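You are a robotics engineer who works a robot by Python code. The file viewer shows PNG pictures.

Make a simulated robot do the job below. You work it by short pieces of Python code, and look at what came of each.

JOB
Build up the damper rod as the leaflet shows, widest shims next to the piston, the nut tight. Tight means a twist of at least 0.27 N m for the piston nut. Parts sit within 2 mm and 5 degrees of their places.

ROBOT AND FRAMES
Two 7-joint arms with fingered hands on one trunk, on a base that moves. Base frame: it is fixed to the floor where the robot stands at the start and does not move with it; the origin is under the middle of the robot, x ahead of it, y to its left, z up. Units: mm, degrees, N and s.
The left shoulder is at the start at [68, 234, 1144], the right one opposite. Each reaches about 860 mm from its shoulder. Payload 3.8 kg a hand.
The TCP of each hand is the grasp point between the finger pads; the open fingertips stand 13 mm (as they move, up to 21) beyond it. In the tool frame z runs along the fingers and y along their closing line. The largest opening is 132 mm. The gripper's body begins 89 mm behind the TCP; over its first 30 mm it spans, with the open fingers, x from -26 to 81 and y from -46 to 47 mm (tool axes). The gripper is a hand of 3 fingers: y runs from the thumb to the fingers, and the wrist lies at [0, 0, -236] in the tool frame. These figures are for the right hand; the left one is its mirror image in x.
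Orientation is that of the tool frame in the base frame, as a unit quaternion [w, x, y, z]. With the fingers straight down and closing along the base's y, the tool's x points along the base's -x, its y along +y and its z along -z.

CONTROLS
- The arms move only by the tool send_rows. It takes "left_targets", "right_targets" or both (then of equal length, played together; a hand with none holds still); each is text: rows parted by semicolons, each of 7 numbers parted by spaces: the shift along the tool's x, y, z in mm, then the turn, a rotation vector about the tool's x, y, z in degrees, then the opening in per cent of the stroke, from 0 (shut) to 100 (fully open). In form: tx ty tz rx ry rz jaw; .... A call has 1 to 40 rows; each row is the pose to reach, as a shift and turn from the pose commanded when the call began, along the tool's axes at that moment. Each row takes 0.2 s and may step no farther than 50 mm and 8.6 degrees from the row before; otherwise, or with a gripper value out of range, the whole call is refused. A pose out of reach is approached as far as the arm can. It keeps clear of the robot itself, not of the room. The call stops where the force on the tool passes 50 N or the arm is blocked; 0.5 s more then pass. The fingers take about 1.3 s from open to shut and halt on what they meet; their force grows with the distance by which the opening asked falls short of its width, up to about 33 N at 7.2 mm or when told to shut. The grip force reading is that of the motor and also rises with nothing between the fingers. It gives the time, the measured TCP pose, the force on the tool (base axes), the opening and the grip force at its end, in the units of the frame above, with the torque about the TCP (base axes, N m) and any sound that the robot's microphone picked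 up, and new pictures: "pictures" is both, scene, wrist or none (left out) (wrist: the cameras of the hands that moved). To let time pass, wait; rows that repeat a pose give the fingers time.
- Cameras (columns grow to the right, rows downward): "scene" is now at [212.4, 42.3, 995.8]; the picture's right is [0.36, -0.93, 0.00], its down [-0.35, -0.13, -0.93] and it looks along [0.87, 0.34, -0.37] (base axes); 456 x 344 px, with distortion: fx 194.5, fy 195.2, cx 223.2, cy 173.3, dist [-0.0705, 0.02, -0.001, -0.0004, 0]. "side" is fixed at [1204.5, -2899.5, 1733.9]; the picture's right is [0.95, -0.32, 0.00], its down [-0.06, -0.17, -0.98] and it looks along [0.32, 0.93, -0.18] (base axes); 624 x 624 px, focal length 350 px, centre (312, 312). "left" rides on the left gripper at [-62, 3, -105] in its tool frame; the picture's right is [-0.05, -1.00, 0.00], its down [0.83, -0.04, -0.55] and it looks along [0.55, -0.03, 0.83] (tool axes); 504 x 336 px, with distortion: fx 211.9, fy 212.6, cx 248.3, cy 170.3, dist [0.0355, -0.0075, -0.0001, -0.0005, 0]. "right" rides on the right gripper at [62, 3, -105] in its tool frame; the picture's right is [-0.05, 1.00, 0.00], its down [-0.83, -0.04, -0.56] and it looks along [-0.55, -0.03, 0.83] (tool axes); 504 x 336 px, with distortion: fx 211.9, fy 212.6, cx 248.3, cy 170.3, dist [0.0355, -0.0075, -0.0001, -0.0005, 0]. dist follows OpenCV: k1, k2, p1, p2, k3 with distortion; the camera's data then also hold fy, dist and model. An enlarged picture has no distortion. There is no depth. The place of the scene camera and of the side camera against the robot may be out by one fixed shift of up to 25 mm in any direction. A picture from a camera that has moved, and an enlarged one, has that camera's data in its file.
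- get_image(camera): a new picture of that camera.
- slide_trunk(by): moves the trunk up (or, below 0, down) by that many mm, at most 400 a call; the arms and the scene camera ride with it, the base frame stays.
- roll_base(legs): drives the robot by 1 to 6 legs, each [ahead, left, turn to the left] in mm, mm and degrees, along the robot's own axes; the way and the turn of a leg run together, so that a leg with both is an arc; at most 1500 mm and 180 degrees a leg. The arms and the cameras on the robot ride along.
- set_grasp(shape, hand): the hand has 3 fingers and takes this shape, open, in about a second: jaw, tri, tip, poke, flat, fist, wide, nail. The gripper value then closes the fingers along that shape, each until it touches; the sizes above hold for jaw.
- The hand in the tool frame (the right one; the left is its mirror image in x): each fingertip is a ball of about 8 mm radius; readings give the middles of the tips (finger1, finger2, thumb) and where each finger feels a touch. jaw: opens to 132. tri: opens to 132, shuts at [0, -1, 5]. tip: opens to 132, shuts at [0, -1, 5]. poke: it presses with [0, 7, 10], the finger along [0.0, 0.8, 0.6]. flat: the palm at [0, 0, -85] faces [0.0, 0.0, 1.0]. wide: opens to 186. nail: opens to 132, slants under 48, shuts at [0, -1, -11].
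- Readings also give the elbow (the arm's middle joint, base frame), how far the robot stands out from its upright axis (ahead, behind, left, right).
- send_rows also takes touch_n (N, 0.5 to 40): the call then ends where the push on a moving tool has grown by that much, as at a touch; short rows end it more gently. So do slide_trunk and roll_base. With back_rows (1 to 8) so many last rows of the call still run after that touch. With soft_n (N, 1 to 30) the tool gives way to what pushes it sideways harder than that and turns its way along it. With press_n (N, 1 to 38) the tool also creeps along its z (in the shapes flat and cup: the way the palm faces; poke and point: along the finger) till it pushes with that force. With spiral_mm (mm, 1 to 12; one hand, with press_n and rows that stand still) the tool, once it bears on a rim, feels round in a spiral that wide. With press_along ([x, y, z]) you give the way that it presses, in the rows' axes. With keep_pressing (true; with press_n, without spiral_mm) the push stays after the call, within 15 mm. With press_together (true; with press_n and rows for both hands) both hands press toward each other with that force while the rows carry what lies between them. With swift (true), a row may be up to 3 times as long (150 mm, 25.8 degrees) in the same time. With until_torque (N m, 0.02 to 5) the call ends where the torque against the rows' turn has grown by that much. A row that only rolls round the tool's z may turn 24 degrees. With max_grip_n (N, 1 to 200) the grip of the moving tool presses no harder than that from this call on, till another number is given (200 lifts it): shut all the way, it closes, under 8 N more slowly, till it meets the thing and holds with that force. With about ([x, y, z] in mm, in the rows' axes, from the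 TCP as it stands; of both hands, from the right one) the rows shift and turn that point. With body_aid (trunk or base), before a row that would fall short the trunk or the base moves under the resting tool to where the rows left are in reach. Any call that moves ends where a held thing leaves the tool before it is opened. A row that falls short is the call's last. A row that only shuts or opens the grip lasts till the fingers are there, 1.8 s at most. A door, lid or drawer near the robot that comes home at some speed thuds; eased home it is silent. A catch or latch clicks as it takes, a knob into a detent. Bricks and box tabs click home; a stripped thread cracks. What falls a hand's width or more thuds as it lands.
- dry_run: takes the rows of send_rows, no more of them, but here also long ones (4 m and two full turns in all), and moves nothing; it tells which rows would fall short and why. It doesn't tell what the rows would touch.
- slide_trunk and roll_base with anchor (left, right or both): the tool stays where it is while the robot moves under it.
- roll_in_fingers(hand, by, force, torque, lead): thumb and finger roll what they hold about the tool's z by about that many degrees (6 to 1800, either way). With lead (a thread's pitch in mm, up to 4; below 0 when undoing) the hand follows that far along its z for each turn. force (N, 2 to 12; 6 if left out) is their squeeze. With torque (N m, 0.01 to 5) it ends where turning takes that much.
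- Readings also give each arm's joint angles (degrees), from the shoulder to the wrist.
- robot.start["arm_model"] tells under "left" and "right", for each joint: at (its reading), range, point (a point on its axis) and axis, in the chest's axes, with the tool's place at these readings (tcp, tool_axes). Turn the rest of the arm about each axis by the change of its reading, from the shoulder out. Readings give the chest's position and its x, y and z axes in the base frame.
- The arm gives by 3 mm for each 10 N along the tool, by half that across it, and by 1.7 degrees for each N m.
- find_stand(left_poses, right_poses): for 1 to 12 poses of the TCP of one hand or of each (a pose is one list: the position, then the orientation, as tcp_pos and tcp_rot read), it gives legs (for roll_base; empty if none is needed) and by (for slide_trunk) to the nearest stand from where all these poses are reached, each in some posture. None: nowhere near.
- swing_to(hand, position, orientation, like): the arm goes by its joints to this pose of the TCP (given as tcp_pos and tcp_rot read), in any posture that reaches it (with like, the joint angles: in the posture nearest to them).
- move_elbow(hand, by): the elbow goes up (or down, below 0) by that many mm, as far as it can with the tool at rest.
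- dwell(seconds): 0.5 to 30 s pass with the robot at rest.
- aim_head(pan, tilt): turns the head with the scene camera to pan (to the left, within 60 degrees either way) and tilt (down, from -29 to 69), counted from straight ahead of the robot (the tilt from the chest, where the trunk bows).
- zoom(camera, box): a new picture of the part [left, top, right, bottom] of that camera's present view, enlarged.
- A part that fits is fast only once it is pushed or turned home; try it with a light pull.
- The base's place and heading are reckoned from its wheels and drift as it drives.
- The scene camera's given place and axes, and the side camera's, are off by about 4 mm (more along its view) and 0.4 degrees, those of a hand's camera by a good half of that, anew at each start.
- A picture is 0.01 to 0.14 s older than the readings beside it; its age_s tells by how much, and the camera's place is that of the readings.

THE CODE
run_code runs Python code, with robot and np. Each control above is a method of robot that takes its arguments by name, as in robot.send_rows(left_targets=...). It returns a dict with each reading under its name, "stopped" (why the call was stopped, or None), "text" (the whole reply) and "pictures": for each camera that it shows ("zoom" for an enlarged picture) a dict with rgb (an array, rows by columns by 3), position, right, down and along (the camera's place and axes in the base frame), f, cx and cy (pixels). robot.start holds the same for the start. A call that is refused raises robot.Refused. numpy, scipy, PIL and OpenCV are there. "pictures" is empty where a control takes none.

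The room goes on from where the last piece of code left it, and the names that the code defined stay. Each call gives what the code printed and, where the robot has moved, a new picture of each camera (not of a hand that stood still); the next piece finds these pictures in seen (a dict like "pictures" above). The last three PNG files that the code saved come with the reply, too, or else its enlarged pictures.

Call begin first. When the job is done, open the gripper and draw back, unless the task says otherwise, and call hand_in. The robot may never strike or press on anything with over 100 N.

Request:
begin()

```text
The code runs in /workdir/runs/start0.
time: 0.0
left_tcp_pos: [375.8, 360.3, 1155.9]
left_tcp_rot: [0.0, 0.0, 1.0, 0.0]
left_force: [-0.1, 0.1, -0.2]
left_ft_torque: [0.01, -0.02, -0.03]
left_grip_width: 131.9
left_finger_force: 0.0
left_shape: jaw
left_fingertips: [[-12.0, 73.8, 5.2], [12.7, 74.3, 4.4], [0.2, -75.3, 4.0]]
left_joint angles: [116.2, 99.2, -59.2, 107.4, -61.2, 115.2, -46.6]
left_elbow: [168.4, 525.7, 1254.0]
right_tcp_pos: [300.4, -53.3, 1207.6]
right_tcp_rot: [0.0, 0.0, 1.0, 0.0]
right_force: [0.7, -0.4, -0.1]
right_ft_torque: [0.0, 0.0, 0.01]
right_grip_width: 131.9
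right_finger_force: 0.0
right_shape: jaw
right_fingertips: [[12.3, 73.4, 4.4], [-11.4, 74.1, 5.1], [0.6, -75.1, 3.9]]
right_joint angles: [130.0, 47.5, -46.1, 107.0, 128.7, -115.2, 14.2]
right_elbow: [342.1, -306.6, 1299.6]
trunk travel left (down, up): [-427.0, 54.0]
robot x, y, heading: [-3.2, 1.5, -0.1]
stands out: [462.0, 280.0, 593.0, 380.0]
chest position: [22.3, 0.2, 1132.0]
chest axes: [[0.9418, 0.0, -0.3363], [0.0, 1.0, 0.0], [0.3363, 0.0, 0.9418]]
head pan, tilt: [21.2, 21.8]
at 0 s; pictures: scene, right, left, side
```

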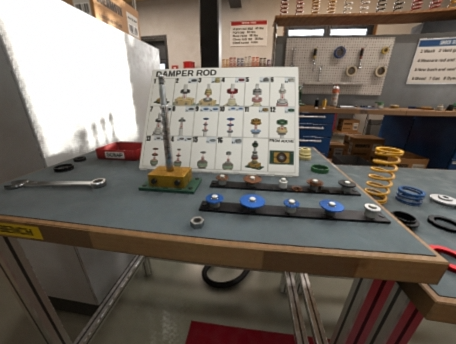

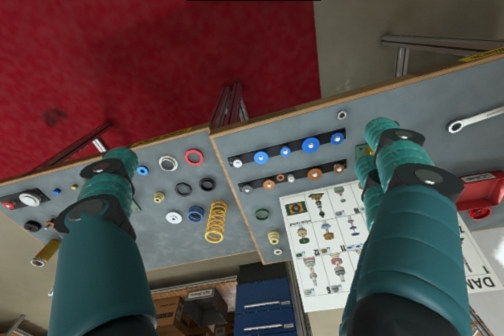

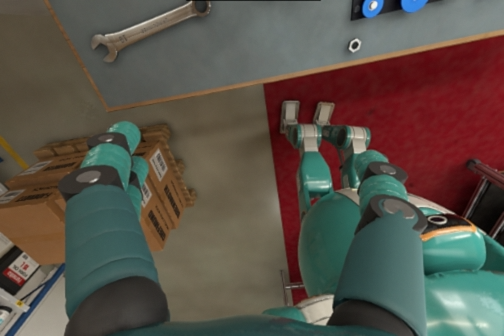

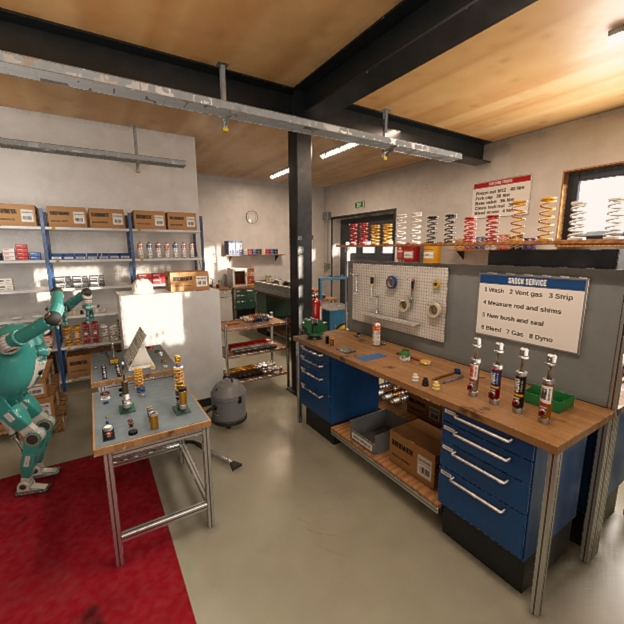

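```python
r=robot.zoom(camera="scene",box=[145,60,305,180])
r=robot.zoom(camera="scene",box=[180,155,400,240])
r=robot.zoom(camera="scene",box=[120,65,220,205])
print(r['text'])
print(robot.start.keys())
print(robot.start['arm_model'])
```

```text
2.41 times; it has an f, cx and cy of its own
dict_keys(['stopped', 'text', 'time', 'left_tcp_pos', 'left_tcp_rot', 'left_force', 'left_ft_torque', 'left_grip_width', 'left_finger_force', 'left_shape', 'left_fingertips', 'left_joint angles', 'left_elbow', 'right_tcp_pos', 'right_tcp_rot', 'right_force', 'right_ft_torque', 'right_grip_width', 'right_finger_force', 'right_shape', 'right_fingertips', 'right_joint angles', 'right_elbow', 'trunk travel left (down, up)', 'robot x, y, heading', 'stands out', 'chest position', 'chest axes', 'head pan, tilt', 'pictures', 'arm_model'])
{'left': {'at': [116.16, 99.22, -59.21, 107.42, -61.21, 115.16, -46.58], 'range': [[-66.0, 170.0], [-23.0, 147.0], [-147.0, 147.0], [2.0, 144.0], [-164.0, 164.0], [-115.0, 115.0], [-172.0, 172.0]], 'point': [[20.0, 173.9, 0.0], [38.3, 234.2, 28.1], [50.4, 324.0, 62.0], [94.4, 522.8, 163.8], [148.0, 486.6, 239.7], [244.3, 360.7, 365.6], [262.8, 360.7, 313.8]], 'axis': [[0.0, -0.9553, -0.2955], [-0.4408, -0.2653, 0.8575], [-0.1245, -0.928, -0.3511], [0.8337, 0.094, -0.5441], [-0.476, 0.6217, -0.622], [0.6468, 0.7267, 0.2315], [-0.337, 0.0001, 0.9415]], 'slides': [False, False, False, False, False, False, False], 'tcp': [323.9, 360.7, 143.0], 'tool_axes': [[-0.9415, -0.0006, -0.337], [-0.0006, 1.0, -0.0003], [0.337, -0.0001, -0.9415]]}, 'right': {'at': [129.98, 47.52, -46.07, 106.96, 128.68, -115.17, 14.23], 'range': [[-66.0, 170.0], [-23.0, 147.0], [-147.0, 147.0], [2.0, 144.0], [-164.0, 164.0], [-115.0, 115.0], [-172.0, 172.0]], 'point': [[20.0, -173.9, 0.0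], [35.6, -233.0, 32.0], [99.6, -263.8, 97.7], [243.9, -311.5, 267.1], [227.6, -229.9, 322.1], [156.3, -52.3, 388.0], [174.8, -52.3, 336.2]], 'axis': [[0.0, -0.9553, 0.2955], [0.6425, -0.2264, -0.7321], [0.6614, -0.3186, 0.679], [-0.7312, -0.4754, 0.4891], [-0.3526, 0.8773, 0.3256], [0.9129, 0.2459, 0.3259], [0.3362, 0.0, -0.9418]], 'slides': [False, False, False, False, False, False, False], 'tcp': [235.7, -52.4, 165.4], 'tool_axes': [[-0.9418, -0.0001, -0.3362], [-0.0001, 1.0, 0.0], [0.3362, 0.0, -0.9418]]}}
at 0 s; pictures: 002_zoom.png, 003_zoom.png, 004_zoom.png
```

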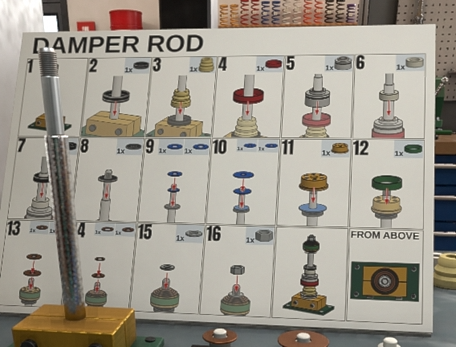

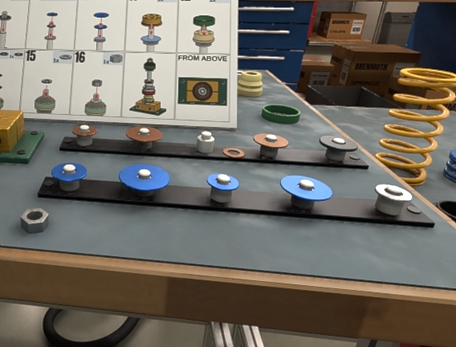

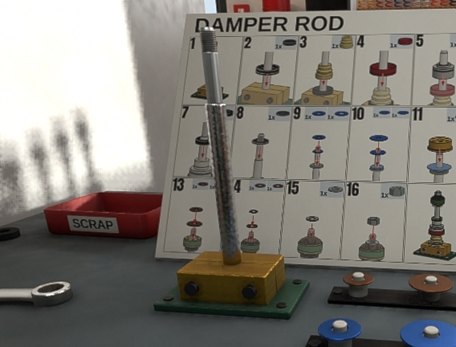

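```python
r=robot.zoom(camera="scene",box=[150,72,226,130])
r=robot.zoom(camera="scene",box=[224,72,300,130])
r=robot.zoom(camera="scene",box=[146,115,222,172])
```

```text
at 0 s; pictures: 005_zoom.png, 006_zoom.png, 007_zoom.png
```

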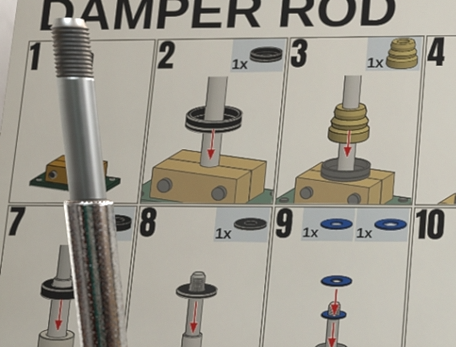

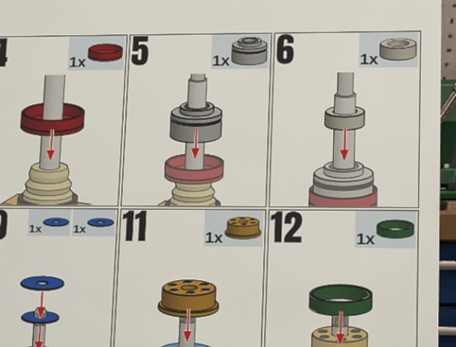

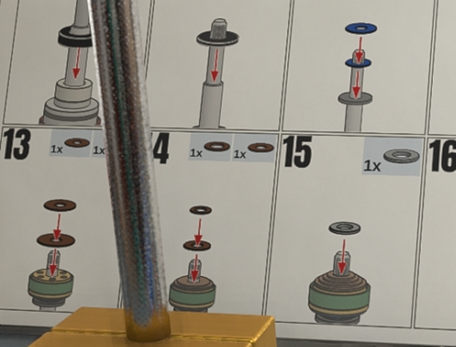

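```python
r=robot.zoom(camera="scene",box=[222,115,298,172])
r=robot.zoom(camera="right",box=[215,100,375,270])
r=robot.zoom(camera="right",box=[110,130,260,250])
```

```text
at 0 s; pictures: 008_zoom.png, 009_zoom.png, 010_zoom.png
```

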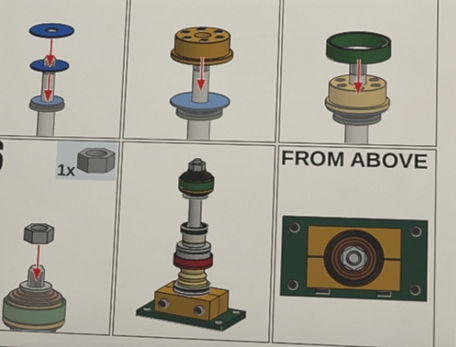

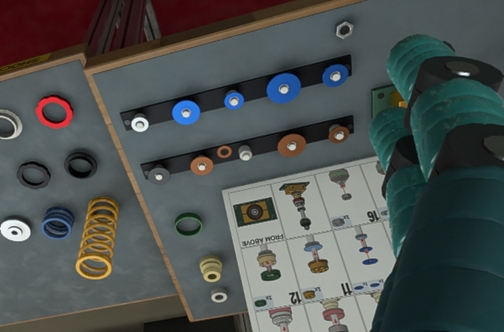

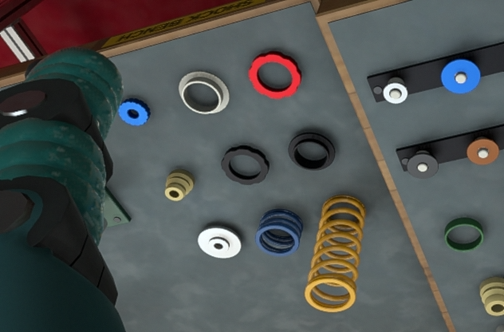

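```python
from PIL import Image
def save(p,name,scale=1):
    im=Image.fromarray(np.asarray(p['rgb']).astype(np.uint8))
    if scale!=1: im=im.resize((int(im.width*scale),int(im.height*scale)),Image.LANCZOS)
    im.save(name)
r=robot.zoom(camera="scene",box=[0,130,150,215]); save(r['pictures']['zoom'],'a.png')
r=robot.zoom(camera="side",box=[70,300,230,460]); save(r['pictures']['zoom'],'b.png')
r=robot.zoom(camera="right",box=[0,150,170,300]); save(r['pictures']['zoom'],'c.png')
print({k:(v if k!='rgb' else v.shape) for k,v in r['pictures']['zoom'].items()})
print({k:(v if k!='rgb' else v.shape) for k,v in robot.start['pictures']['right'].items()})
```

```text
{'position': array([ 237.4,  -49.9, 1312.6]), 'right': array([5.180e-02, 9.987e-01, 4.000e-04]), 'down': array([ 0.831 , -0.0432,  0.5544]), 'along': array([ 0.5538, -0.0283, -0.8322]), 'f': 477.0, 'cx': 568.1, 'cy': 45.2, 'age_s': 0.022, 'rgb': (332, 504, 3)}
{'position': array([ 237.4,  -49.9, 1312.6]), 'right': array([5.180e-02, 9.987e-01, 4.000e-04]), 'down': array([ 0.831 , -0.0432,  0.5544]), 'along': array([ 0.5538, -0.0283, -0.8322]), 'f': 211.9, 'cx': 248.3, 'cy': 170.3, 'fy': 212.6, 'dist': array([ 0.0355, -0.0075, -0.0001, -0.0005,  0.    ]), 'model': 'radial', 'age_s': 0.022, 'rgb': (336, 504, 3)}
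at 0 s; pictures: a.png, b.png, c.png
```

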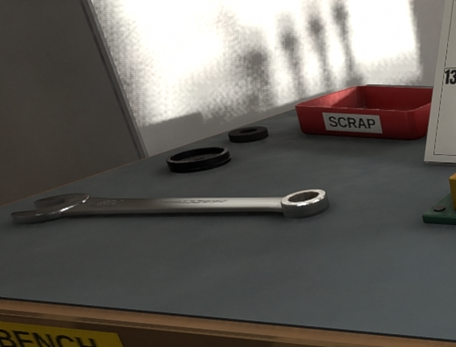

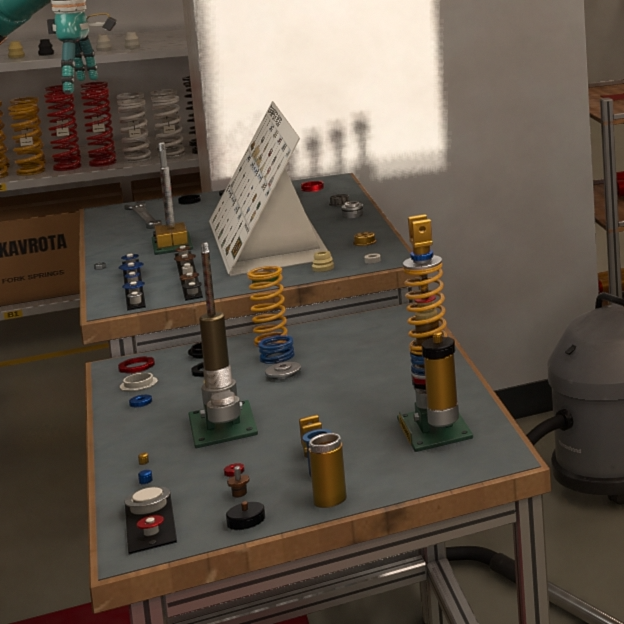

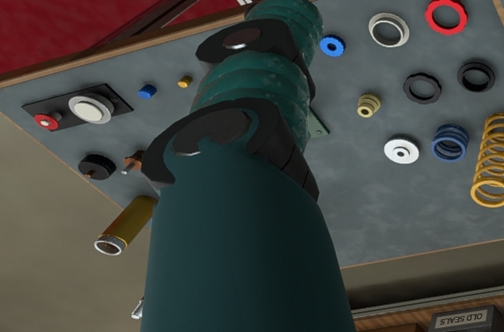

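```python
r=robot.zoom(camera="side",box=[85,320,189,400]); save(r['pictures']['zoom'],'a.png')
r=robot.zoom(camera="left",box=[60,0,260,120]); save(r['pictures']['zoom'],'b.png')
print({k:(v if k!='rgb' else v.shape) for k,v in robot.start['pictures']['side'].items()})
print({k:(v if k!='rgb' else v.shape) for k,v in robot.start['pictures']['left'].items()})
print({k:(v if k!='rgb' else v.shape) for k,v in robot.start['pictures']['scene'].items()})
```

```text
{'position': array([ 1204.5, -2899.5,  1733.9]), 'right': array([ 0.9472, -0.3208,  0.    ]), 'down': array([-0.0567, -0.1674, -0.9843]), 'along': array([ 0.3157,  0.9322, -0.1768]), 'f': 350.4, 'cx': 312.0, 'cy': 312.0, 'age_s': 0.071, 'rgb': (624, 624, 3)}
{'position': array([ 437. ,  363.1, 1260.4]), 'right': array([ 5.190e-02, -9.986e-01,  7.000e-04]), 'down': array([-0.8308, -0.0428,  0.5549]), 'along': array([-0.5541, -0.0295, -0.8319]), 'f': 211.9, 'cx': 248.3, 'cy': 170.3, 'fy': 212.6, 'dist': array([ 0.0355, -0.0075, -0.0001, -0.0005,  0.    ]), 'model': 'radial', 'age_s': 0.022, 'rgb': (336, 504, 3)}
{'position': array([212.4,  42.3, 995.8]), 'right': array([ 0.3609, -0.9326,  0.    ]), 'down': array([-0.3467, -0.1342, -0.9283]), 'along': array([ 0.8657,  0.3351, -0.3718]), 'f': 194.5, 'cx': 223.2, 'cy': 173.3, 'fy': 195.2, 'dist': array([-0.0705,  0.02  , -0.001 , -0.0004,  0.    ]), 'model': 'radial', 'age_s': 0.044, 'rgb': (344, 456, 3)}
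at 0 s; pictures: a.png, b.png
```

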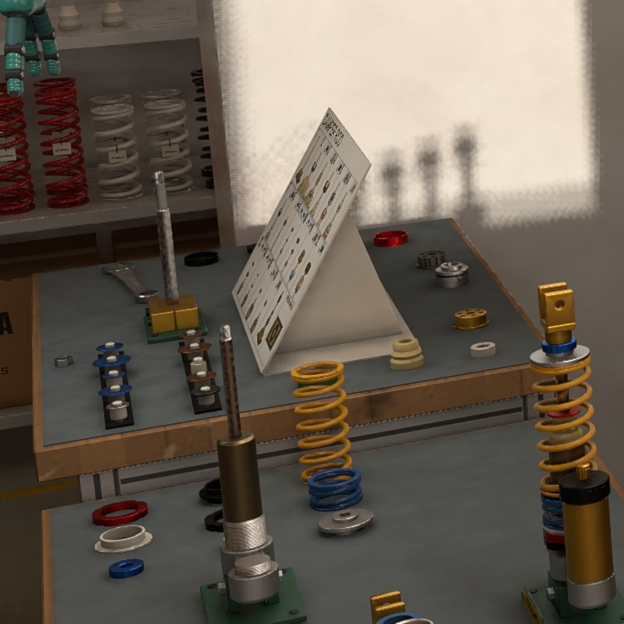

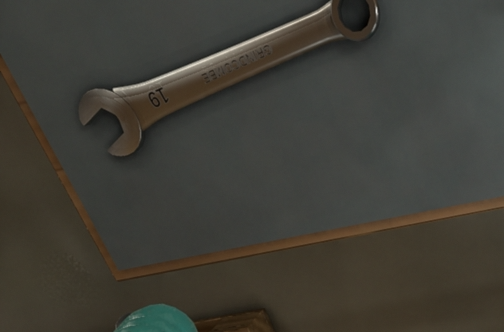

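```python
helper_src = r'''
import numpy as np, cv2
from PIL import Image, ImageDraw
from scipy.spatial.transform import Rotation as Rot
np.set_printoptions(precision=2,suppress=True,linewidth=150)
def Kd(p):
    K=np.array([[p['f'],0,p['cx']],[0,p.get('fy',p['f']),p['cy']],[0,0,1.]])
    d=np.array(p.get('dist',np.zeros(5)),float)
    return K,d
def camR(p): return np.array([p['right'],p['down'],p['along']],float)
def ray(p,u,v):
    K,d=Kd(p)
    x=cv2.undistortPoints(np.array([[[u,v]]],float),K,d)[0,0]
    w=camR(p).T@np.array([x[0],x[1],1.]); return np.array(p['position'],float),w/np.linalg.norm(w)
def onz(p,u,v,z):
    o,w=ray(p,u,v); return o+w*(z-o[2])/w[2]
def proj(p,X):
    K,d=Kd(p); X=np.atleast_2d(np.array(X,float))
    c=(X-np.array(p['position']))@camR(p).T
    uv,_=cv2.projectPoints(c.reshape(-1,1,3),np.zeros(3),np.zeros(3),K,d)
    return uv.reshape(-1,2).squeeze()
def tri(obs):
    A=np.zeros((3,3));b=np.zeros(3);rs=[]
    for p,u,v in obs:
        o,w=ray(p,u,v);M=np.eye(3)-np.outer(w,w);A+=M;b+=M@o;rs.append((o,M))
    X=np.linalg.solve(A,b)
    return X,[round(float(np.linalg.norm(M@(X-o))),2) for o,M in rs]
def q2R(q): return Rot.from_quat([q[1],q[2],q[3],q[0]]).as_matrix()
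def R2q(R):
    q=Rot.from_matrix(R).as_quat(); return [float(q[3]),float(q[0]),float(q[1]),float(q[2])]
def save(p,name,scale=1):
    a=p['rgb'] if isinstance(p,dict) else p
    im=Image.fromarray(np.asarray(a).astype(np.uint8))
    if scale!=1: im=im.resize((int(im.width*scale),int(im.height*scale)),Image.LANCZOS)
    im.save(name)
'''
open('helpers.py','w').write(helper_src); exec(helper_src)
P0=robot.start['pictures']
S,Rr,L,Sd=P0['scene'],P0['right'],P0['left'],P0['side']
print('nut',tri([(S,197,220),(Rr,341.5,115),(L,354,45)]))
print('blue1',tri([(S,214,196),(Rr,338,136),(L,373,5)]))
print('washer',tri([(S,372,206),(Rr,237.5,162)]))
print('green',tri([(S,320,168),(Rr,262,213)]))
print('wrench ring',tri([(S,99,181),(Rr,455,127),(L,201,5)]))
print('corner',tri([(S,448,262),(Rr,211,134)]))
import os; print(os.listdir('.'))
```

```text
nut (array([422.  , 167.64, 818.58]), [5.56, 5.0, 6.38])
blue1 (array([473.2 , 162.66, 833.12]), [6.86, 6.18, 5.24])
washer (array([528.04, -88.09, 839.21]), [5.54, 5.54])
green (array([728.18, -27.1 , 825.62]), [4.38, 4.38])
wrench ring (array([464.89, 436.24, 823.93]), [4.3, 2.53, 5.73])
corner (array([ 456.18, -151.65,  817.19]), [4.51, 4.51])
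['now.json', '.link', '.new', 'a.png', 'helpers.py', '.mark', 'c.png', '.shown', 'printed.txt', 'pics', 'b.png']
at 0 s; pictures: none, as the robot has not moved
```

```python
Z=817
for n,(p,u,v) in {'front right corner R':(Rr,211,134),'front edge R':(Rr,500,58),'front left L':(L,107,109),'front edge L':(L,500,31),'left edge L':(L,47,0),'right edge far R':(Rr,272,275),
 'leaflet BR':(Rr,279,196),'green':(Rr,262,214),'bump':(Rr,274,238),'spacer':(Rr,277,252),'blackring1':(S,64,168),'blackring2':(S,80,159),'scrap':(S,118,160),'base':(S,169,190)}.items():
    print(n,onz(p,u,v,Z))
zs=robot.zoom(camera="side",box=[85,320,189,400])['pictures']['zoom']
print(zs['rgb'].shape)
for n,(u,v) in {'FL':(33,273),'FR':(36,449),'BL':(453,219),'red':(391,241),'dark':(431,263),'seal':(452,278),'piston':(470,323),'spacer':(483,351),'bump':(406,364),'nut':(64,363),'black1':(201,261),'leafBR':(262,373),'leafback':(419,345),'leafBL':(233,297)}.items():
    print(n,onz(zs,u,v,Z))
print('rod top',tri([(zs,159,173),(S,160.5,75.5)]))
print('leaf top R',tri([(zs,371,163),(S,301,67)]))
print('leaf top L',tri([(zs,330,108),(S,153,67)]))
print(open('now.json').read()[:1500])
```

```text
front right corner R [ 453.   -154.88  817.  ]
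front edge R [321.8  456.81 817.  ]
front left L [279.03 648.59 817.  ]
front edge L [448.17 -67.14 817.  ]
left edge L [451.16 685.84 817.  ]
right edge far R [1089.81    4.41  817.  ]
leaflet BR [665.93  22.02 817.  ]
green [739.43 -31.05 817.  ]
bump [859.43   9.55 817.  ]
spacer [939.3   21.86 817.  ]
blackring1 [505.53 627.69 817.  ]
blackring2 [577.65 667.25 817.  ]
scrap [613.88 541.39 817.  ]
base [503.17 273.8  817.  ]
(624, 624, 3)
FL [298.79 585.72 817.  ]
FR [ 489.11 -213.84  817.  ]
BL [865.53 709.91 817.  ]
red [784.12 601.75 817.  ]
dark [854.47 451.88 817.  ]
seal [890.87 358.65 817.  ]
piston [931.69 123.64 817.  ]
spacer [956.71  -8.2  817.  ]
bump [865.56 -31.34 817.  ]
nut [444.07 115.5  817.  ]
black1 [523.32 575.12 817.  ]
leafBR [694.25  -9.57 817.  ]
leafback [874.2   45.34 817.  ]
leafBL [601.48 359.54 817.  ]
rod top (array([ 537.75,  290.71, 1026.81]), [5.49, 5.49])
leaf top R (array([ 833.55,   55.22, 1069.72]), [2.25, 2.25])
leaf top L (array([ 731.96,  463.42, 1070.46]), [7.85, 7.85])
{"scene": "pics/001_scene", "right": "pics/001_right", "left": "pics/001_left", "side": "pics/001_side"}
at 0 s; pictures: 016_zoom.png
```

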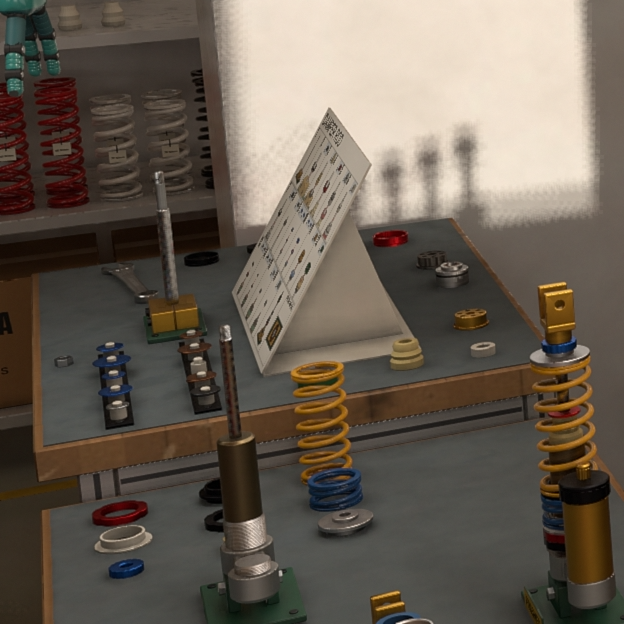

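```python
r=robot.zoom(camera="side",box=[0,270,250,520]); save(r['pictures']['zoom'],'a.png')
r=robot.zoom(camera="side",box=[100,270,320,490]); save(r['pictures']['zoom'],'b.png')
save(P0['left'],'c.png',2)
```

```text
at 0 s; pictures: a.png, b.png, c.png
```

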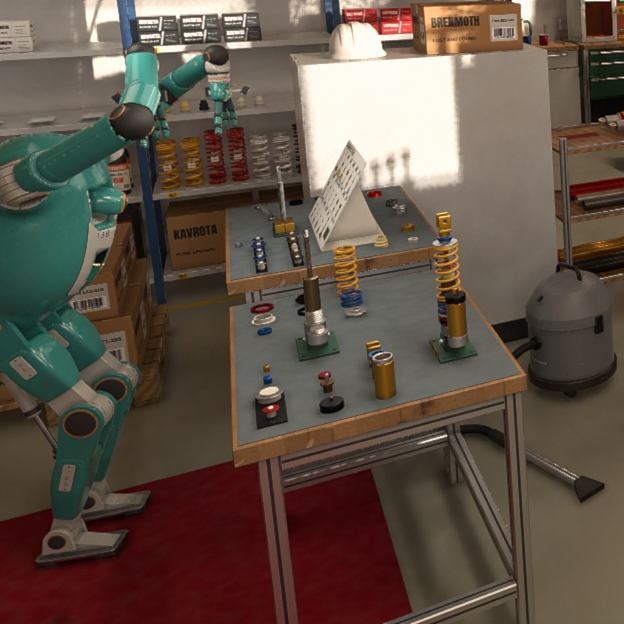

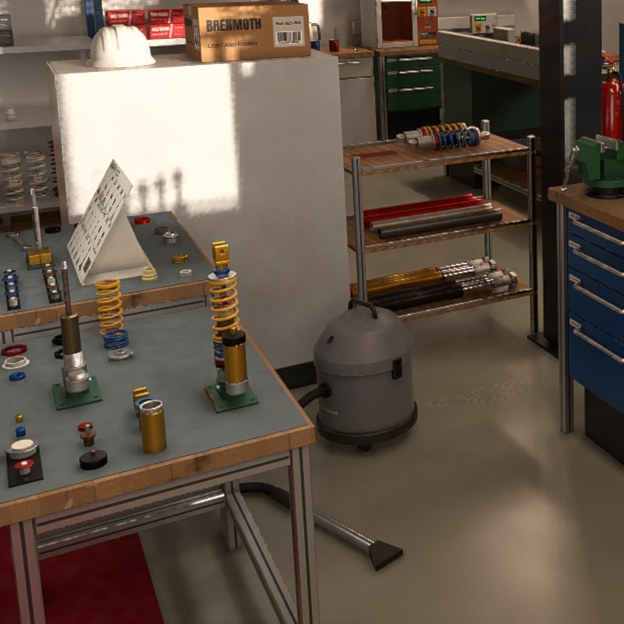

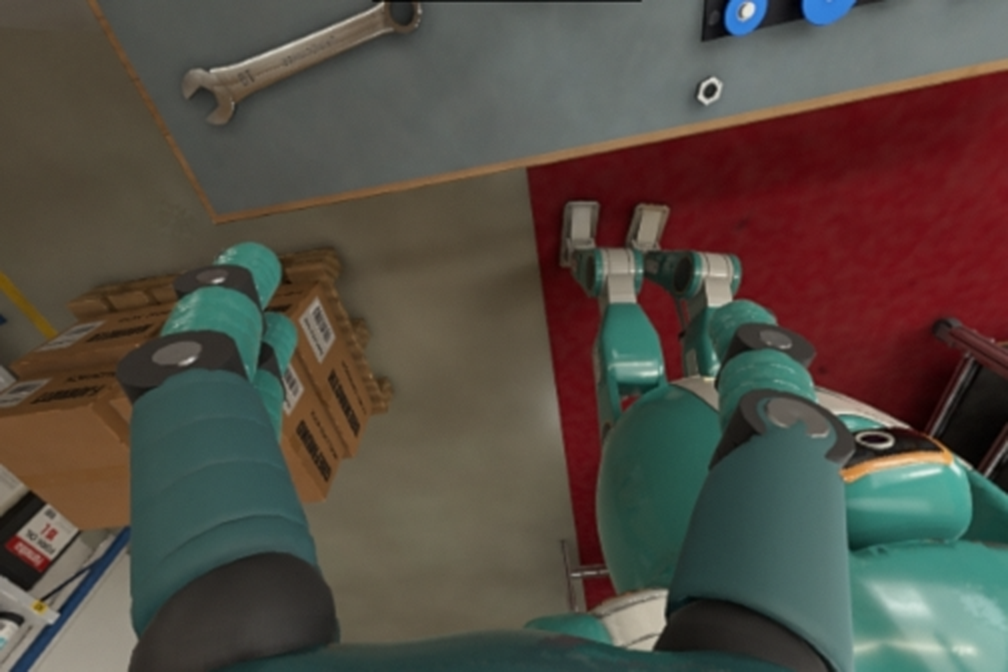

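```python
helper2 = r'''
ST={}
def upd(r):
    for k,v in r.items():
        if k not in ('pictures','text','arm_model'): ST[k]=v
    return r
def pose(h): return np.array(ST[h+'_tcp_pos'],float), q2R(ST[h+'_tcp_rot'])
def Rz(a): return Rot.from_euler('z',a,degrees=True).as_matrix()
def Ry(a): return Rot.from_euler('y',a,degrees=True).as_matrix()
def Rx(a): return Rot.from_euler('x',a,degrees=True).as_matrix()
RD={'right':np.diag([-1.,1,-1]),'left':np.diag([1.,-1,-1])}
def ori(h,yaw=0,tilt=0,roll=0):
    # yaw: the way the camera looks (0 = base +x); tilt>0: fingers point forward (camera side low)
    return Rz(yaw)@Ry(-tilt)@Rx(roll)@RD[h]
AM=robot.start['arm_model']
def fk(h,q,chest_p=None,chest_R=None):
    m=AM[h]; pts=np.array(m['point'],float); ax=np.array(m['axis'],float)
    R=np.eye(3); t=np.zeros(3); out=[]
    for i in range(7):
        out.append(R@pts[i]+t)
        Ri=Rot.from_rotvec(ax[i]/np.linalg.norm(ax[i])*np.radians(q[i]-m['at'][i])).as_matrix()
        ti=pts[i]-Ri@pts[i]
        t=R@ti+t; R=R@Ri
    p=R@np.array(m['tcp'])+t; Rt=R@np.array(m['tool_axes']).T
    cp=np.array(ST['chest position']) if chest_p is None else chest_p
    cR=np.array(ST['chest axes']).T if chest_R is None else chest_R
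    return cR@p+cp, cR@Rt, np.array(out)@cR.T+cp
def mkrows(p0,R0,wps,g0,step=40,astep=7.5):
    rows=[];pp,Rp,gp=p0,R0,g0
    for (p,R,g) in wps:
        p=pp if p is None else np.array(p,float); R=Rp if R is None else R; g=gp if g is None else g
        rv=Rot.from_matrix(Rp.T@R).as_rotvec()
        n=max(1,int(np.ceil(np.linalg.norm(p-pp)/step-1e-6)),int(np.ceil(np.degrees(np.linalg.norm(rv))/astep-1e-6)))
        for i in range(1,n+1):
            pi=pp+(p-pp)*i/n; Ri=Rp@Rot.from_rotvec(rv*i/n).as_matrix()
            rows.append(np.r_[R0.T@(pi-p0),np.degrees(Rot.from_matrix(R0.T@Ri).as_rotvec()),g])
        pp,Rp,gp=p,R,g
    return rows
def txt(rows): return '; '.join(' '.join('%.2f'%x for x in r) for r in rows)
'''
open('helpers.py','a').write(helper2); exec(helper2)
upd(robot.start)
for h in ('left','right'):
    p,R,J=fk(h,ST[h+'_joint angles']); print(p,R,J,sep='\n')
    print(np.linalg.norm(np.diff(J,axis=0),axis=1))
print('pallet',onz(L,168,126,120),onz(L,196,200,120),onz(L,40,152,120))
print('feet',onz(L,290,101,20),onz(L,326,103,20))
print('body front',onz(L,345,189,800))
zs2=robot.zoom(camera="side",box=[100,270,320,490])['pictures']['zoom']
for n,(u,v,z) in {'vac':(366,425,60),'nozzle':(385,555,20),'hose':(250,490,20),'wall bottom':(290,388,0),'cartleg':(535,345,0),'bench':(566,432,0),'t2 BR':(316,428,780),'t2leg':(238,548,0)}.items(): print(n,onz(zs2,u,v,z))
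for n,P in {'red':(775,640,830),'seal':(880,390,830),'piston':(915,155,830),'spacer':(940,20,830)}.items():
    for tl in (0,20):
        for h in ('left','right'):
            r=robot.find_stand(**{h+'_poses':[list(P)+R2q(ori(h,13,tl))]})
            print(n,tl,h,r['text'])
```

```text
[ 375.4   360.84 1158.02]
[[-1.  0.  0.]
 [ 0.  1. -0.]
 [-0.  0. -1.]]
[[  41.14  174.1  1125.27]
 [  67.82  234.4  1145.6 ]
 [  90.65  324.18 1173.47]
 [ 166.38  522.95 1254.59]
 [ 242.33  486.74 1308.11]
 [ 375.26  360.82 1394.44]
 [ 375.27  360.83 1339.43]]
[ 69.    96.75 227.64  99.72 202.43  55.01]
[ 299.72  -52.31 1208.33]
[[-1. -0.  0.]
 [-0.  1. -0.]
 [-0. -0. -1.]]
[[  41.14 -173.7  1125.27]
 [  66.59 -232.8  1150.17]
 [ 148.96 -263.56 1190.55]
 [ 341.83 -311.16 1301.6 ]
 [ 344.9  -229.51 1358.81]
 [ 299.75  -51.86 1444.68]
 [ 299.76  -51.95 1389.67]]
[ 68.99  96.76 227.59  99.75 202.41  55.01]
pallet [-46.71 790.8  120.  ] [-594.33  680.73  120.  ] [-256.05 1568.56  120.  ]
feet [100.56 104.1   20.  ] [  98.92 -104.97   20.  ]
body front [ 82.38  77.37 800.  ]
vac [1462.61  438.1    60.  ]
nozzle [1442.98 -284.16   20.  ]
hose [1077.6  197.    20. ]
wall bottom [1218.8   964.02    0.  ]
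cartleg [2241.79 1063.82    0.  ]
bench [2145.72  274.29    0.  ]
t2 BR [1256.18 -978.33  780.  ]
t2leg [1045.88  -82.98    0.  ]
red 0 left legs: [[300.0, 150.0, 0.0]]
by: 0.0
red 0 right legs: [[150.0, 375.0, 0.0], [0.0, 0.0, 60.0]]
by: -100.0
red 20 left legs: [[225.0, 150.0, 0.0]]
by: 0.0
red 20 right legs: [[150.0, 300.0, 0.0], [0.0, 0.0, 60.0]]
by: 0.0
seal 0 left legs: [[300.0, 150.0, 0.0], [0.0, 0.0, -15.0]]
by: 0.0
seal 0 right legs: [[300.0, 300.0, 0.0], [0.0, 0.0, 30.0]]
by: 0.0
seal 20 left legs: [[300.0, 150.0, 0.0]]
by: 0.0
seal 20 right legs: [[300.0, 300.0, 0.0], [0.0, 0.0, 15.0]]
by: 0.0
piston 0 left legs: [[300.0, 150.0, 0.0], [0.0, 0.0, -30.0]]
by: 0.0
piston 0 right legs: [[300.0, 150.0, 0.0], [0.0, 0.0, 30.0]]
by: 0.0
piston 20 left legs: [[300.0, 150.0, 0.0], [0.0, 0.0, -15.0]]
by: 0.0
piston 20 right legs: [[300.0, 225.0, 0.0]]
by: 0.0
spacer 0 left legs: [[225.0, 75.0, 0.0], [0.0, 0.0, -60.0]]
by: 0.0
spacer 0 right legs: [[300.0, 150.0, 0.0], [0.0, 0.0, 30.0]]
by: 0.0
spacer 20 left legs: [[150.0, 0.0, 0.0], [0.0, 0.0, -60.0]]
by: 0.0
spacer 20 right legs: [[300.0, 225.0, 0.0]]
by: 0.0
at 0 s; pictures: scene, side, 019_zoom.png
```

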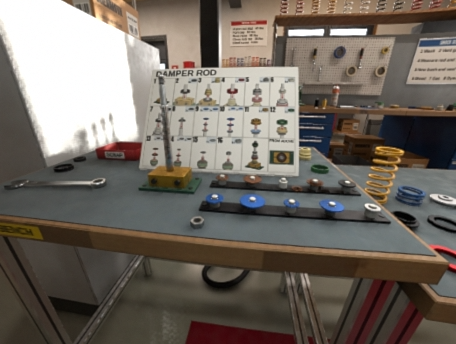

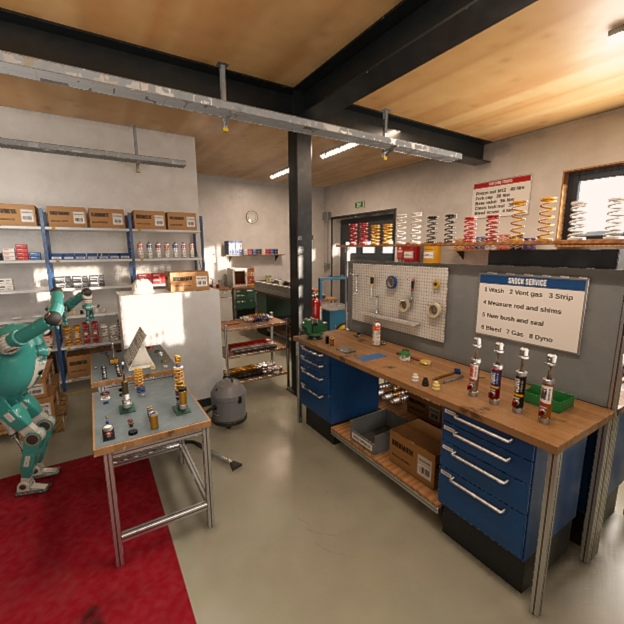

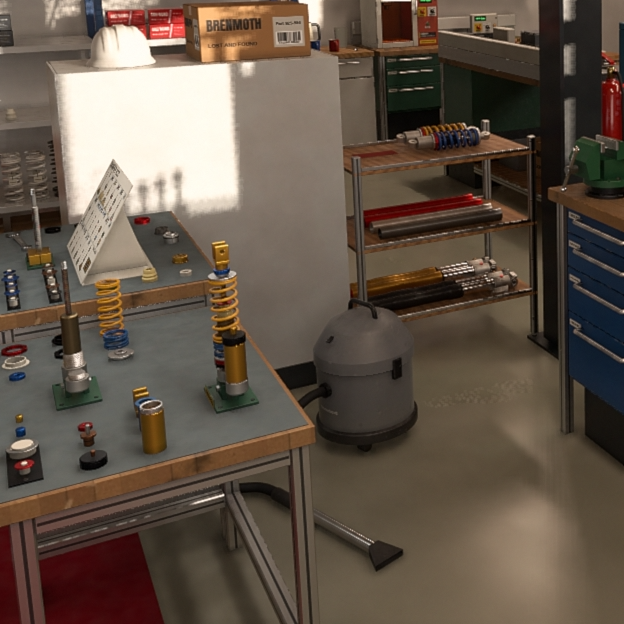

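```python
helper3 = r'''
GR={'left':100.,'right':100.}
def brief(r,h):
    p,R=pose(h)
    print(f"t={ST['time']} stop={r.get('stopped')} {h} p={p} F={ST[h+'_force']} T={ST[h+'_ft_torque']} w={ST[h+'_grip_width']} gf={ST[h+'_finger_force']} q={ST[h+'_joint angles']} el={ST[h+'_elbow']}")
def move(h,wps,step=40,astep=7.5,quiet=False,dry=False,**kw):
    p0,R0=pose(h)
    rows=mkrows(p0,R0,wps,GR[h],step,astep)
    if dry:
        r=robot.dry_run(**{h+'_targets':txt(rows)}); print(r['text']); return r
    assert len(rows)<=40, len(rows)
    r=upd(robot.send_rows(**{h+'_targets':txt(rows)},**kw)); GR[h]=float(rows[-1][6])
    if not quiet: brief(r,h)
    return r
TA=12.2; T0=np.array([453.,-155,0])
def tb(d,v,z): return T0+Rz(TA)@np.array([d,v,z],float)
def bt(P): return Rz(-TA)@(np.array(P,float)-T0)
'''
open('helpers.py','a').write(helper3); exec(helper3)
move('left',[((360,330,1200),Rz(90)@pose('left')[1],None),(None,ori('left',0),None)],dry=True)
r=move('left',[((360,330,1200),Rz(90)@pose('left')[1],None),(None,ori('left',0),None)])
print(r['text'])
r=upd(robot.roll_base(legs=[[120,60,0],[0,0,12.3]]))
print(r['text'])
```

```text
left hand would fall short: row 24 (row 24: joint 6, 7 at its end (1 is at the shoulder); short by 1.0 mm and 50.0 degrees; another posture of the arm reaches the last pose; with body_aid the robot looks for a place from which the rows are in reach)
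left fingertips at the last pose, as now bent (base frame): [[347.0, 256.0, 1195.0], [371.0, 256.0, 1195.0], [359.0, 405.0, 1196.0]]
t=5.2 stop=None left p=[ 359.1  330.6 1201.8] F=[-0.5, -0.1, -0.5] T=[0.02, 0.0, -0.02] w=131.9 gf=0.0 q=[154.8, 96.0, -95.1, 105.6, -54.3, 114.2, 136.1] el=[159.5, 501.4, 1301.4]
time: 5.2
left_tcp_pos: [359.1, 330.6, 1201.8]
left_tcp_rot: [0.0, 1.0, 0.001, -0.001]
left_force: [-0.5, -0.1, -0.5]
left_ft_torque: [0.02, 0.0, -0.02]
left_grip_width: 131.9
left_finger_force: 0.0
left_shape: jaw
left_fingertips: [[-12.0, 73.8, 5.2], [12.7, 74.3, 4.4], [0.2, -75.3, 4.0]]
left_joint angles: [154.8, 96.0, -95.1, 105.6, -54.3, 114.2, 136.1]
left_elbow: [159.5, 501.4, 1301.4]
right_tcp_pos: [300.3, -53.3, 1207.6]
right_tcp_rot: [0.0, 0.0, 1.0, 0.0]
right_force: [0.3, -0.2, 1.0]
right_ft_torque: [0.04, 0.0, 0.0]
right_grip_width: 131.9
right_finger_force: 0.1
right_shape: jaw
right_fingertips: [[12.3, 73.4, 4.4], [-11.4, 74.1, 5.1], [0.6, -75.1, 3.9]]
right_joint angles: [130.4, 47.5, -46.0, 106.8, 128.8, -115.3, 14.4]
right_elbow: [340.3, -308.2, 1299.4]
left joints allow a turn about the tool's z of: [310.0, -30.0]
trunk travel left (down, up): [-427.0, 54.0]
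robot x, y, heading: [-3.2, 1.5, -0.1]
stands out: [415.0, 280.0, 577.0, 379.0]
chest position: [21.8, -0.3, 1128.6]
chest axes: [[0.9403, 0.0, -0.3402], [0.0, 1.0, 0.0], [0.3402, 0.0, 0.9403]]
head pan, tilt: [21.2, 21.8]
time: 7.7
left_tcp_pos: [400.2, 456.9, 1200.2]
left_tcp_rot: [0.002, 0.995, 0.102, 0.0]
left_force: [0.3, -0.1, -0.1]
left_ft_torque: [0.02, 0.03, 0.01]
left_grip_width: 131.9
left_finger_force: 0.1
left_shape: jaw
left_fingertips: [[-12.0, 73.8, 5.2], [12.7, 74.3, 4.4], [0.2, -75.3, 4.0]]
left_joint angles: [154.8, 96.1, -95.1, 105.6, -54.3, 114.2, 135.9]
left_elbow: [166.8, 584.4, 1297.2]
right_tcp_pos: [421.0, 67.4, 1207.6]
right_tcp_rot: [0.0, -0.103, 0.995, -0.001]
right_force: [-0.1, 0.0, 0.1]
right_ft_torque: [-0.01, -0.02, -0.01]
right_grip_width: 131.9
right_finger_force: 0.0
right_shape: jaw
right_fingertips: [[12.3, 73.4, 4.4], [-11.4, 74.1, 5.1], [0.6, -75.1, 3.9]]
right_joint angles: [130.4, 47.5, -46.0, 106.8, 128.8, -115.3, 14.4]
right_elbow: [519.0, -175.1, 1299.2]
trunk travel left (down, up): [-426.0, 56.0]
robot x, y, heading: [116.3, 55.8, 12.1]
stands out: [415.0, 280.0, 578.0, 379.0]
chest position: [139.5, 63.2, 1128.5]
chest axes: [[0.9201, 0.1944, -0.3401], [-0.2068, 0.9784, -0.0002], [0.3327, 0.0705, 0.9404]]
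head pan, tilt: [21.2, 21.8]
at 8 s; pictures: scene, right, left, side
```

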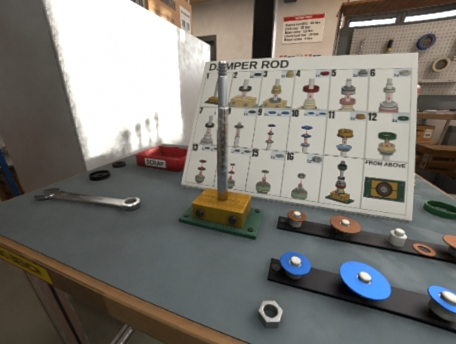

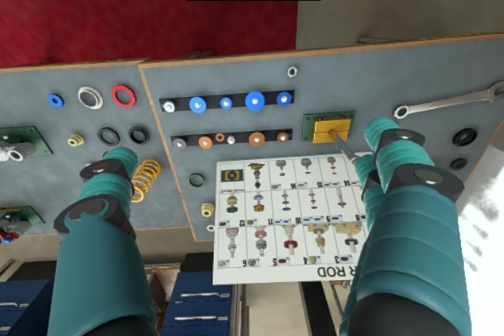

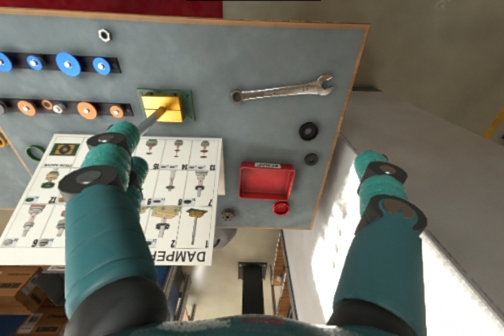

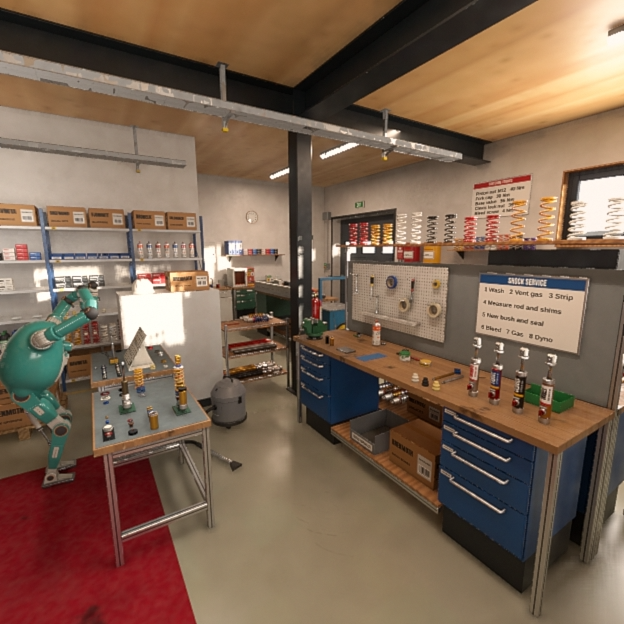

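```python
P1=dict(seen)
def zoom(cam,box): return robot.zoom(camera=cam,box=[float(b) for b in box])['pictures']['zoom']
def mosaic(ps,name,cols=2):
    ims=[np.asarray(p['rgb'] if isinstance(p,dict) else p) for p in ps]
    H=max(i.shape[0] for i in ims);W=max(i.shape[1] for i in ims)
    rows=(len(ims)+cols-1)//cols
    M=np.zeros((H*rows,W*cols,3),np.uint8)
    for k,i in enumerate(ims): M[(k//cols)*H:(k//cols)*H+i.shape[0],(k%cols)*W:(k%cols)*W+i.shape[1]]=i
    save(M,name)
zl=[zoom('scene',b) for b in ([222,62,298,119],[290,60,366,117],[350,60,426,117],[188,98,264,155],[255,100,335,160],[335,104,421,169])]
mosaic(zl,'a.png',3)
zl=[zoom('scene',b) for b in ([180,135,256,192],[245,145,321,202],[315,152,415,222])]
mosaic(zl,'b.png',3)
zl=[zoom('left',b) for b in ([270,110,354,176],[210,160,310,230])]
mosaic(zl,'c.png',2)
```

```text
at 8 s; pictures: a.png, b.png, c.png
```

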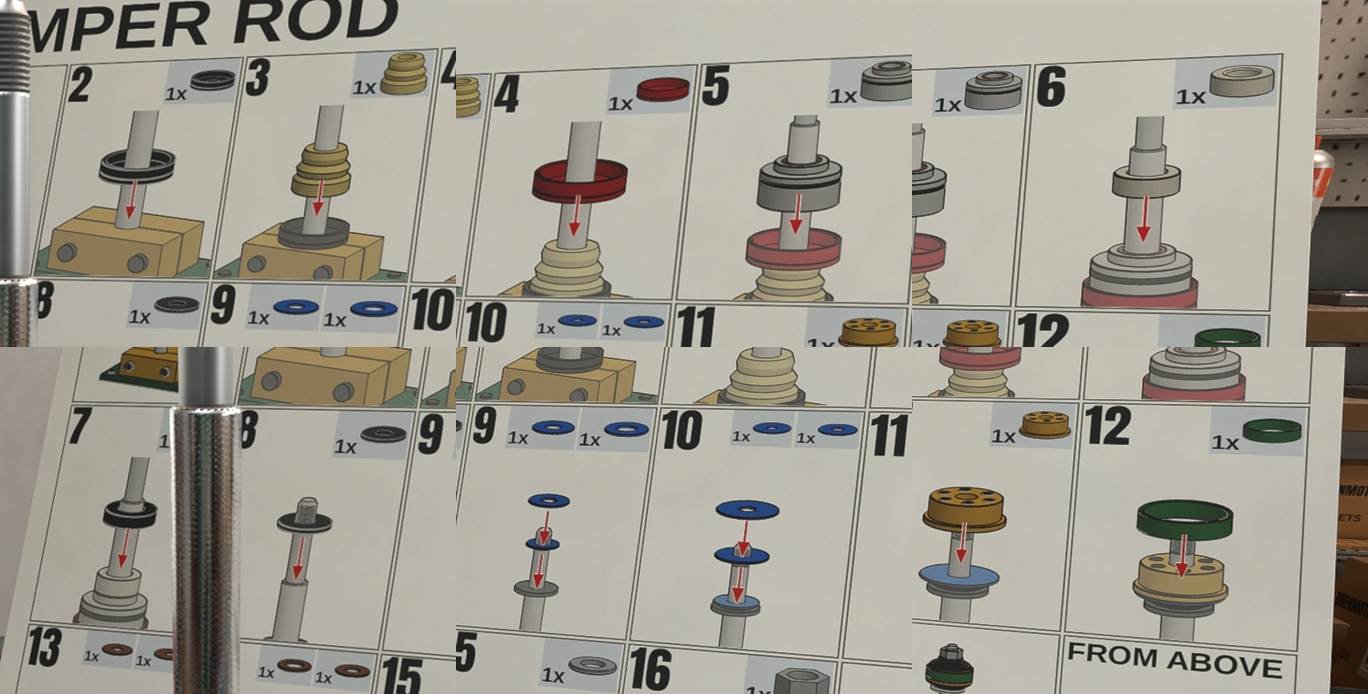

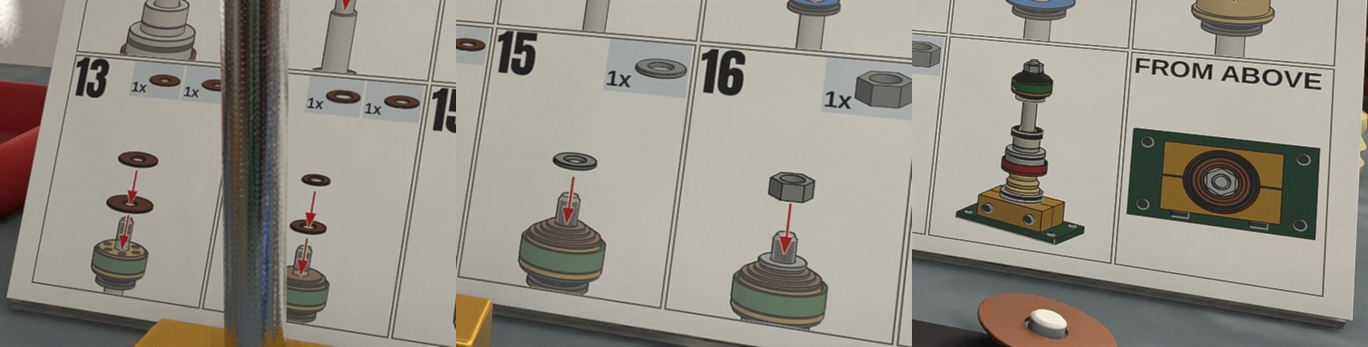

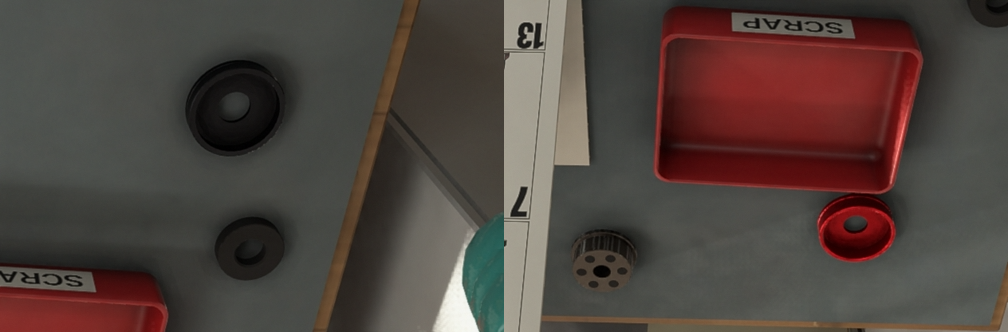

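```python
L1,R1,S1=P1['left'],P1['right'],P1['scene']
za=zoom('left',[0,20,126,130]); zb=zoom('right',[155,80,305,180]); zc=zoom('left',[120,80,204,136]); zd=zoom('right',[290,105,374,161])
mosaic([za,zb,zc,zd],'a.png',2)
ze=zoom('scene',[375,200,455,270]); zf=zoom('scene',[250,230,456,344])
zg=zoom('scene',[185,52,265,132]); zh=zoom('scene',[170,165,270,245])
mosaic([ze,zf,zg,zh],'b.png',2)
for n,o in {'nut':[(L1,105,35),(R1,292,72)],'blue1':[(L1,101,66),(R1,284,98.5)],'cup':[(L1,309,131),(R1,464,137)],'rub':[(L1,311,159),(R1,458,164)],'wr':[(L1,236,96),(R1,401,112)]}.items():
    X,e=tri(o); print(n,X,e,bt(X))
for n,(u,v) in {'red':(281,207),'oldp':(228,214),'scrapNL':(296,168),'scrapFL':(290,200),'scrapFR':(239,197),'BL':(311,229),'FL':(369,24),'wallnear':(340,137)}.items():
    X=onz(L1,u,v,820); print(n,X,bt(X))
print('leaf top L',tri([(L1,212,264),(S1,207,60)]))
print('leaf top R',tri([(R1,213,285),(S1,419,52)]), tri([(L1,0,264),(R1,250,283)]))
```

```text
nut [427.76 168.   796.96] [1.33, 1.33] [ 43.58 321.04 796.96]
blue1 [483.47 161.92 811.78] [2.44, 2.44] [ 96.75 303.32 811.78]
cup [511.05 645.14 798.56] [0.01, 0.01] [225.83 769.8  798.56]
rub [585.56 683.4  800.84] [0.56, 0.56] [306.74 791.45 800.84]
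wr [471.84 445.57 807.28] [0.14, 0.14] [145.33 583.02 807.28]
red [758.7  655.52 820.  ] [470.08 727.61 820.  ]
oldp [830.45 502.71 820.  ] [507.92 563.09 820.  ]
scrapNL [612.33 646.42 820.  ] [325.09 749.65 820.  ]
scrapFL [724.63 672.14 820.  ] [440.29 751.06 820.  ]
scrapFR [752.88 520.11 820.  ] [435.77 596.49 820.  ]
BL [826.53 785.74 820.  ] [563.89 840.56 820.  ]
FL [280.6  656.33 820.  ] [  2.94 829.44 820.  ]
wallnear [499.25 716.89 820.  ] [229.46 842.43 820.  ]
leaf top L (array([ 724.24,  463.28, 1069.49]), [8.18, 8.18])
leaf top R (array([ 817.21,   58.59, 1070.45]), [3.0, 3.0]) (array([ 766.45,  126.28, 1087.69]), [0.53, 0.53])
at 8 s; pictures: a.png, b.png
```

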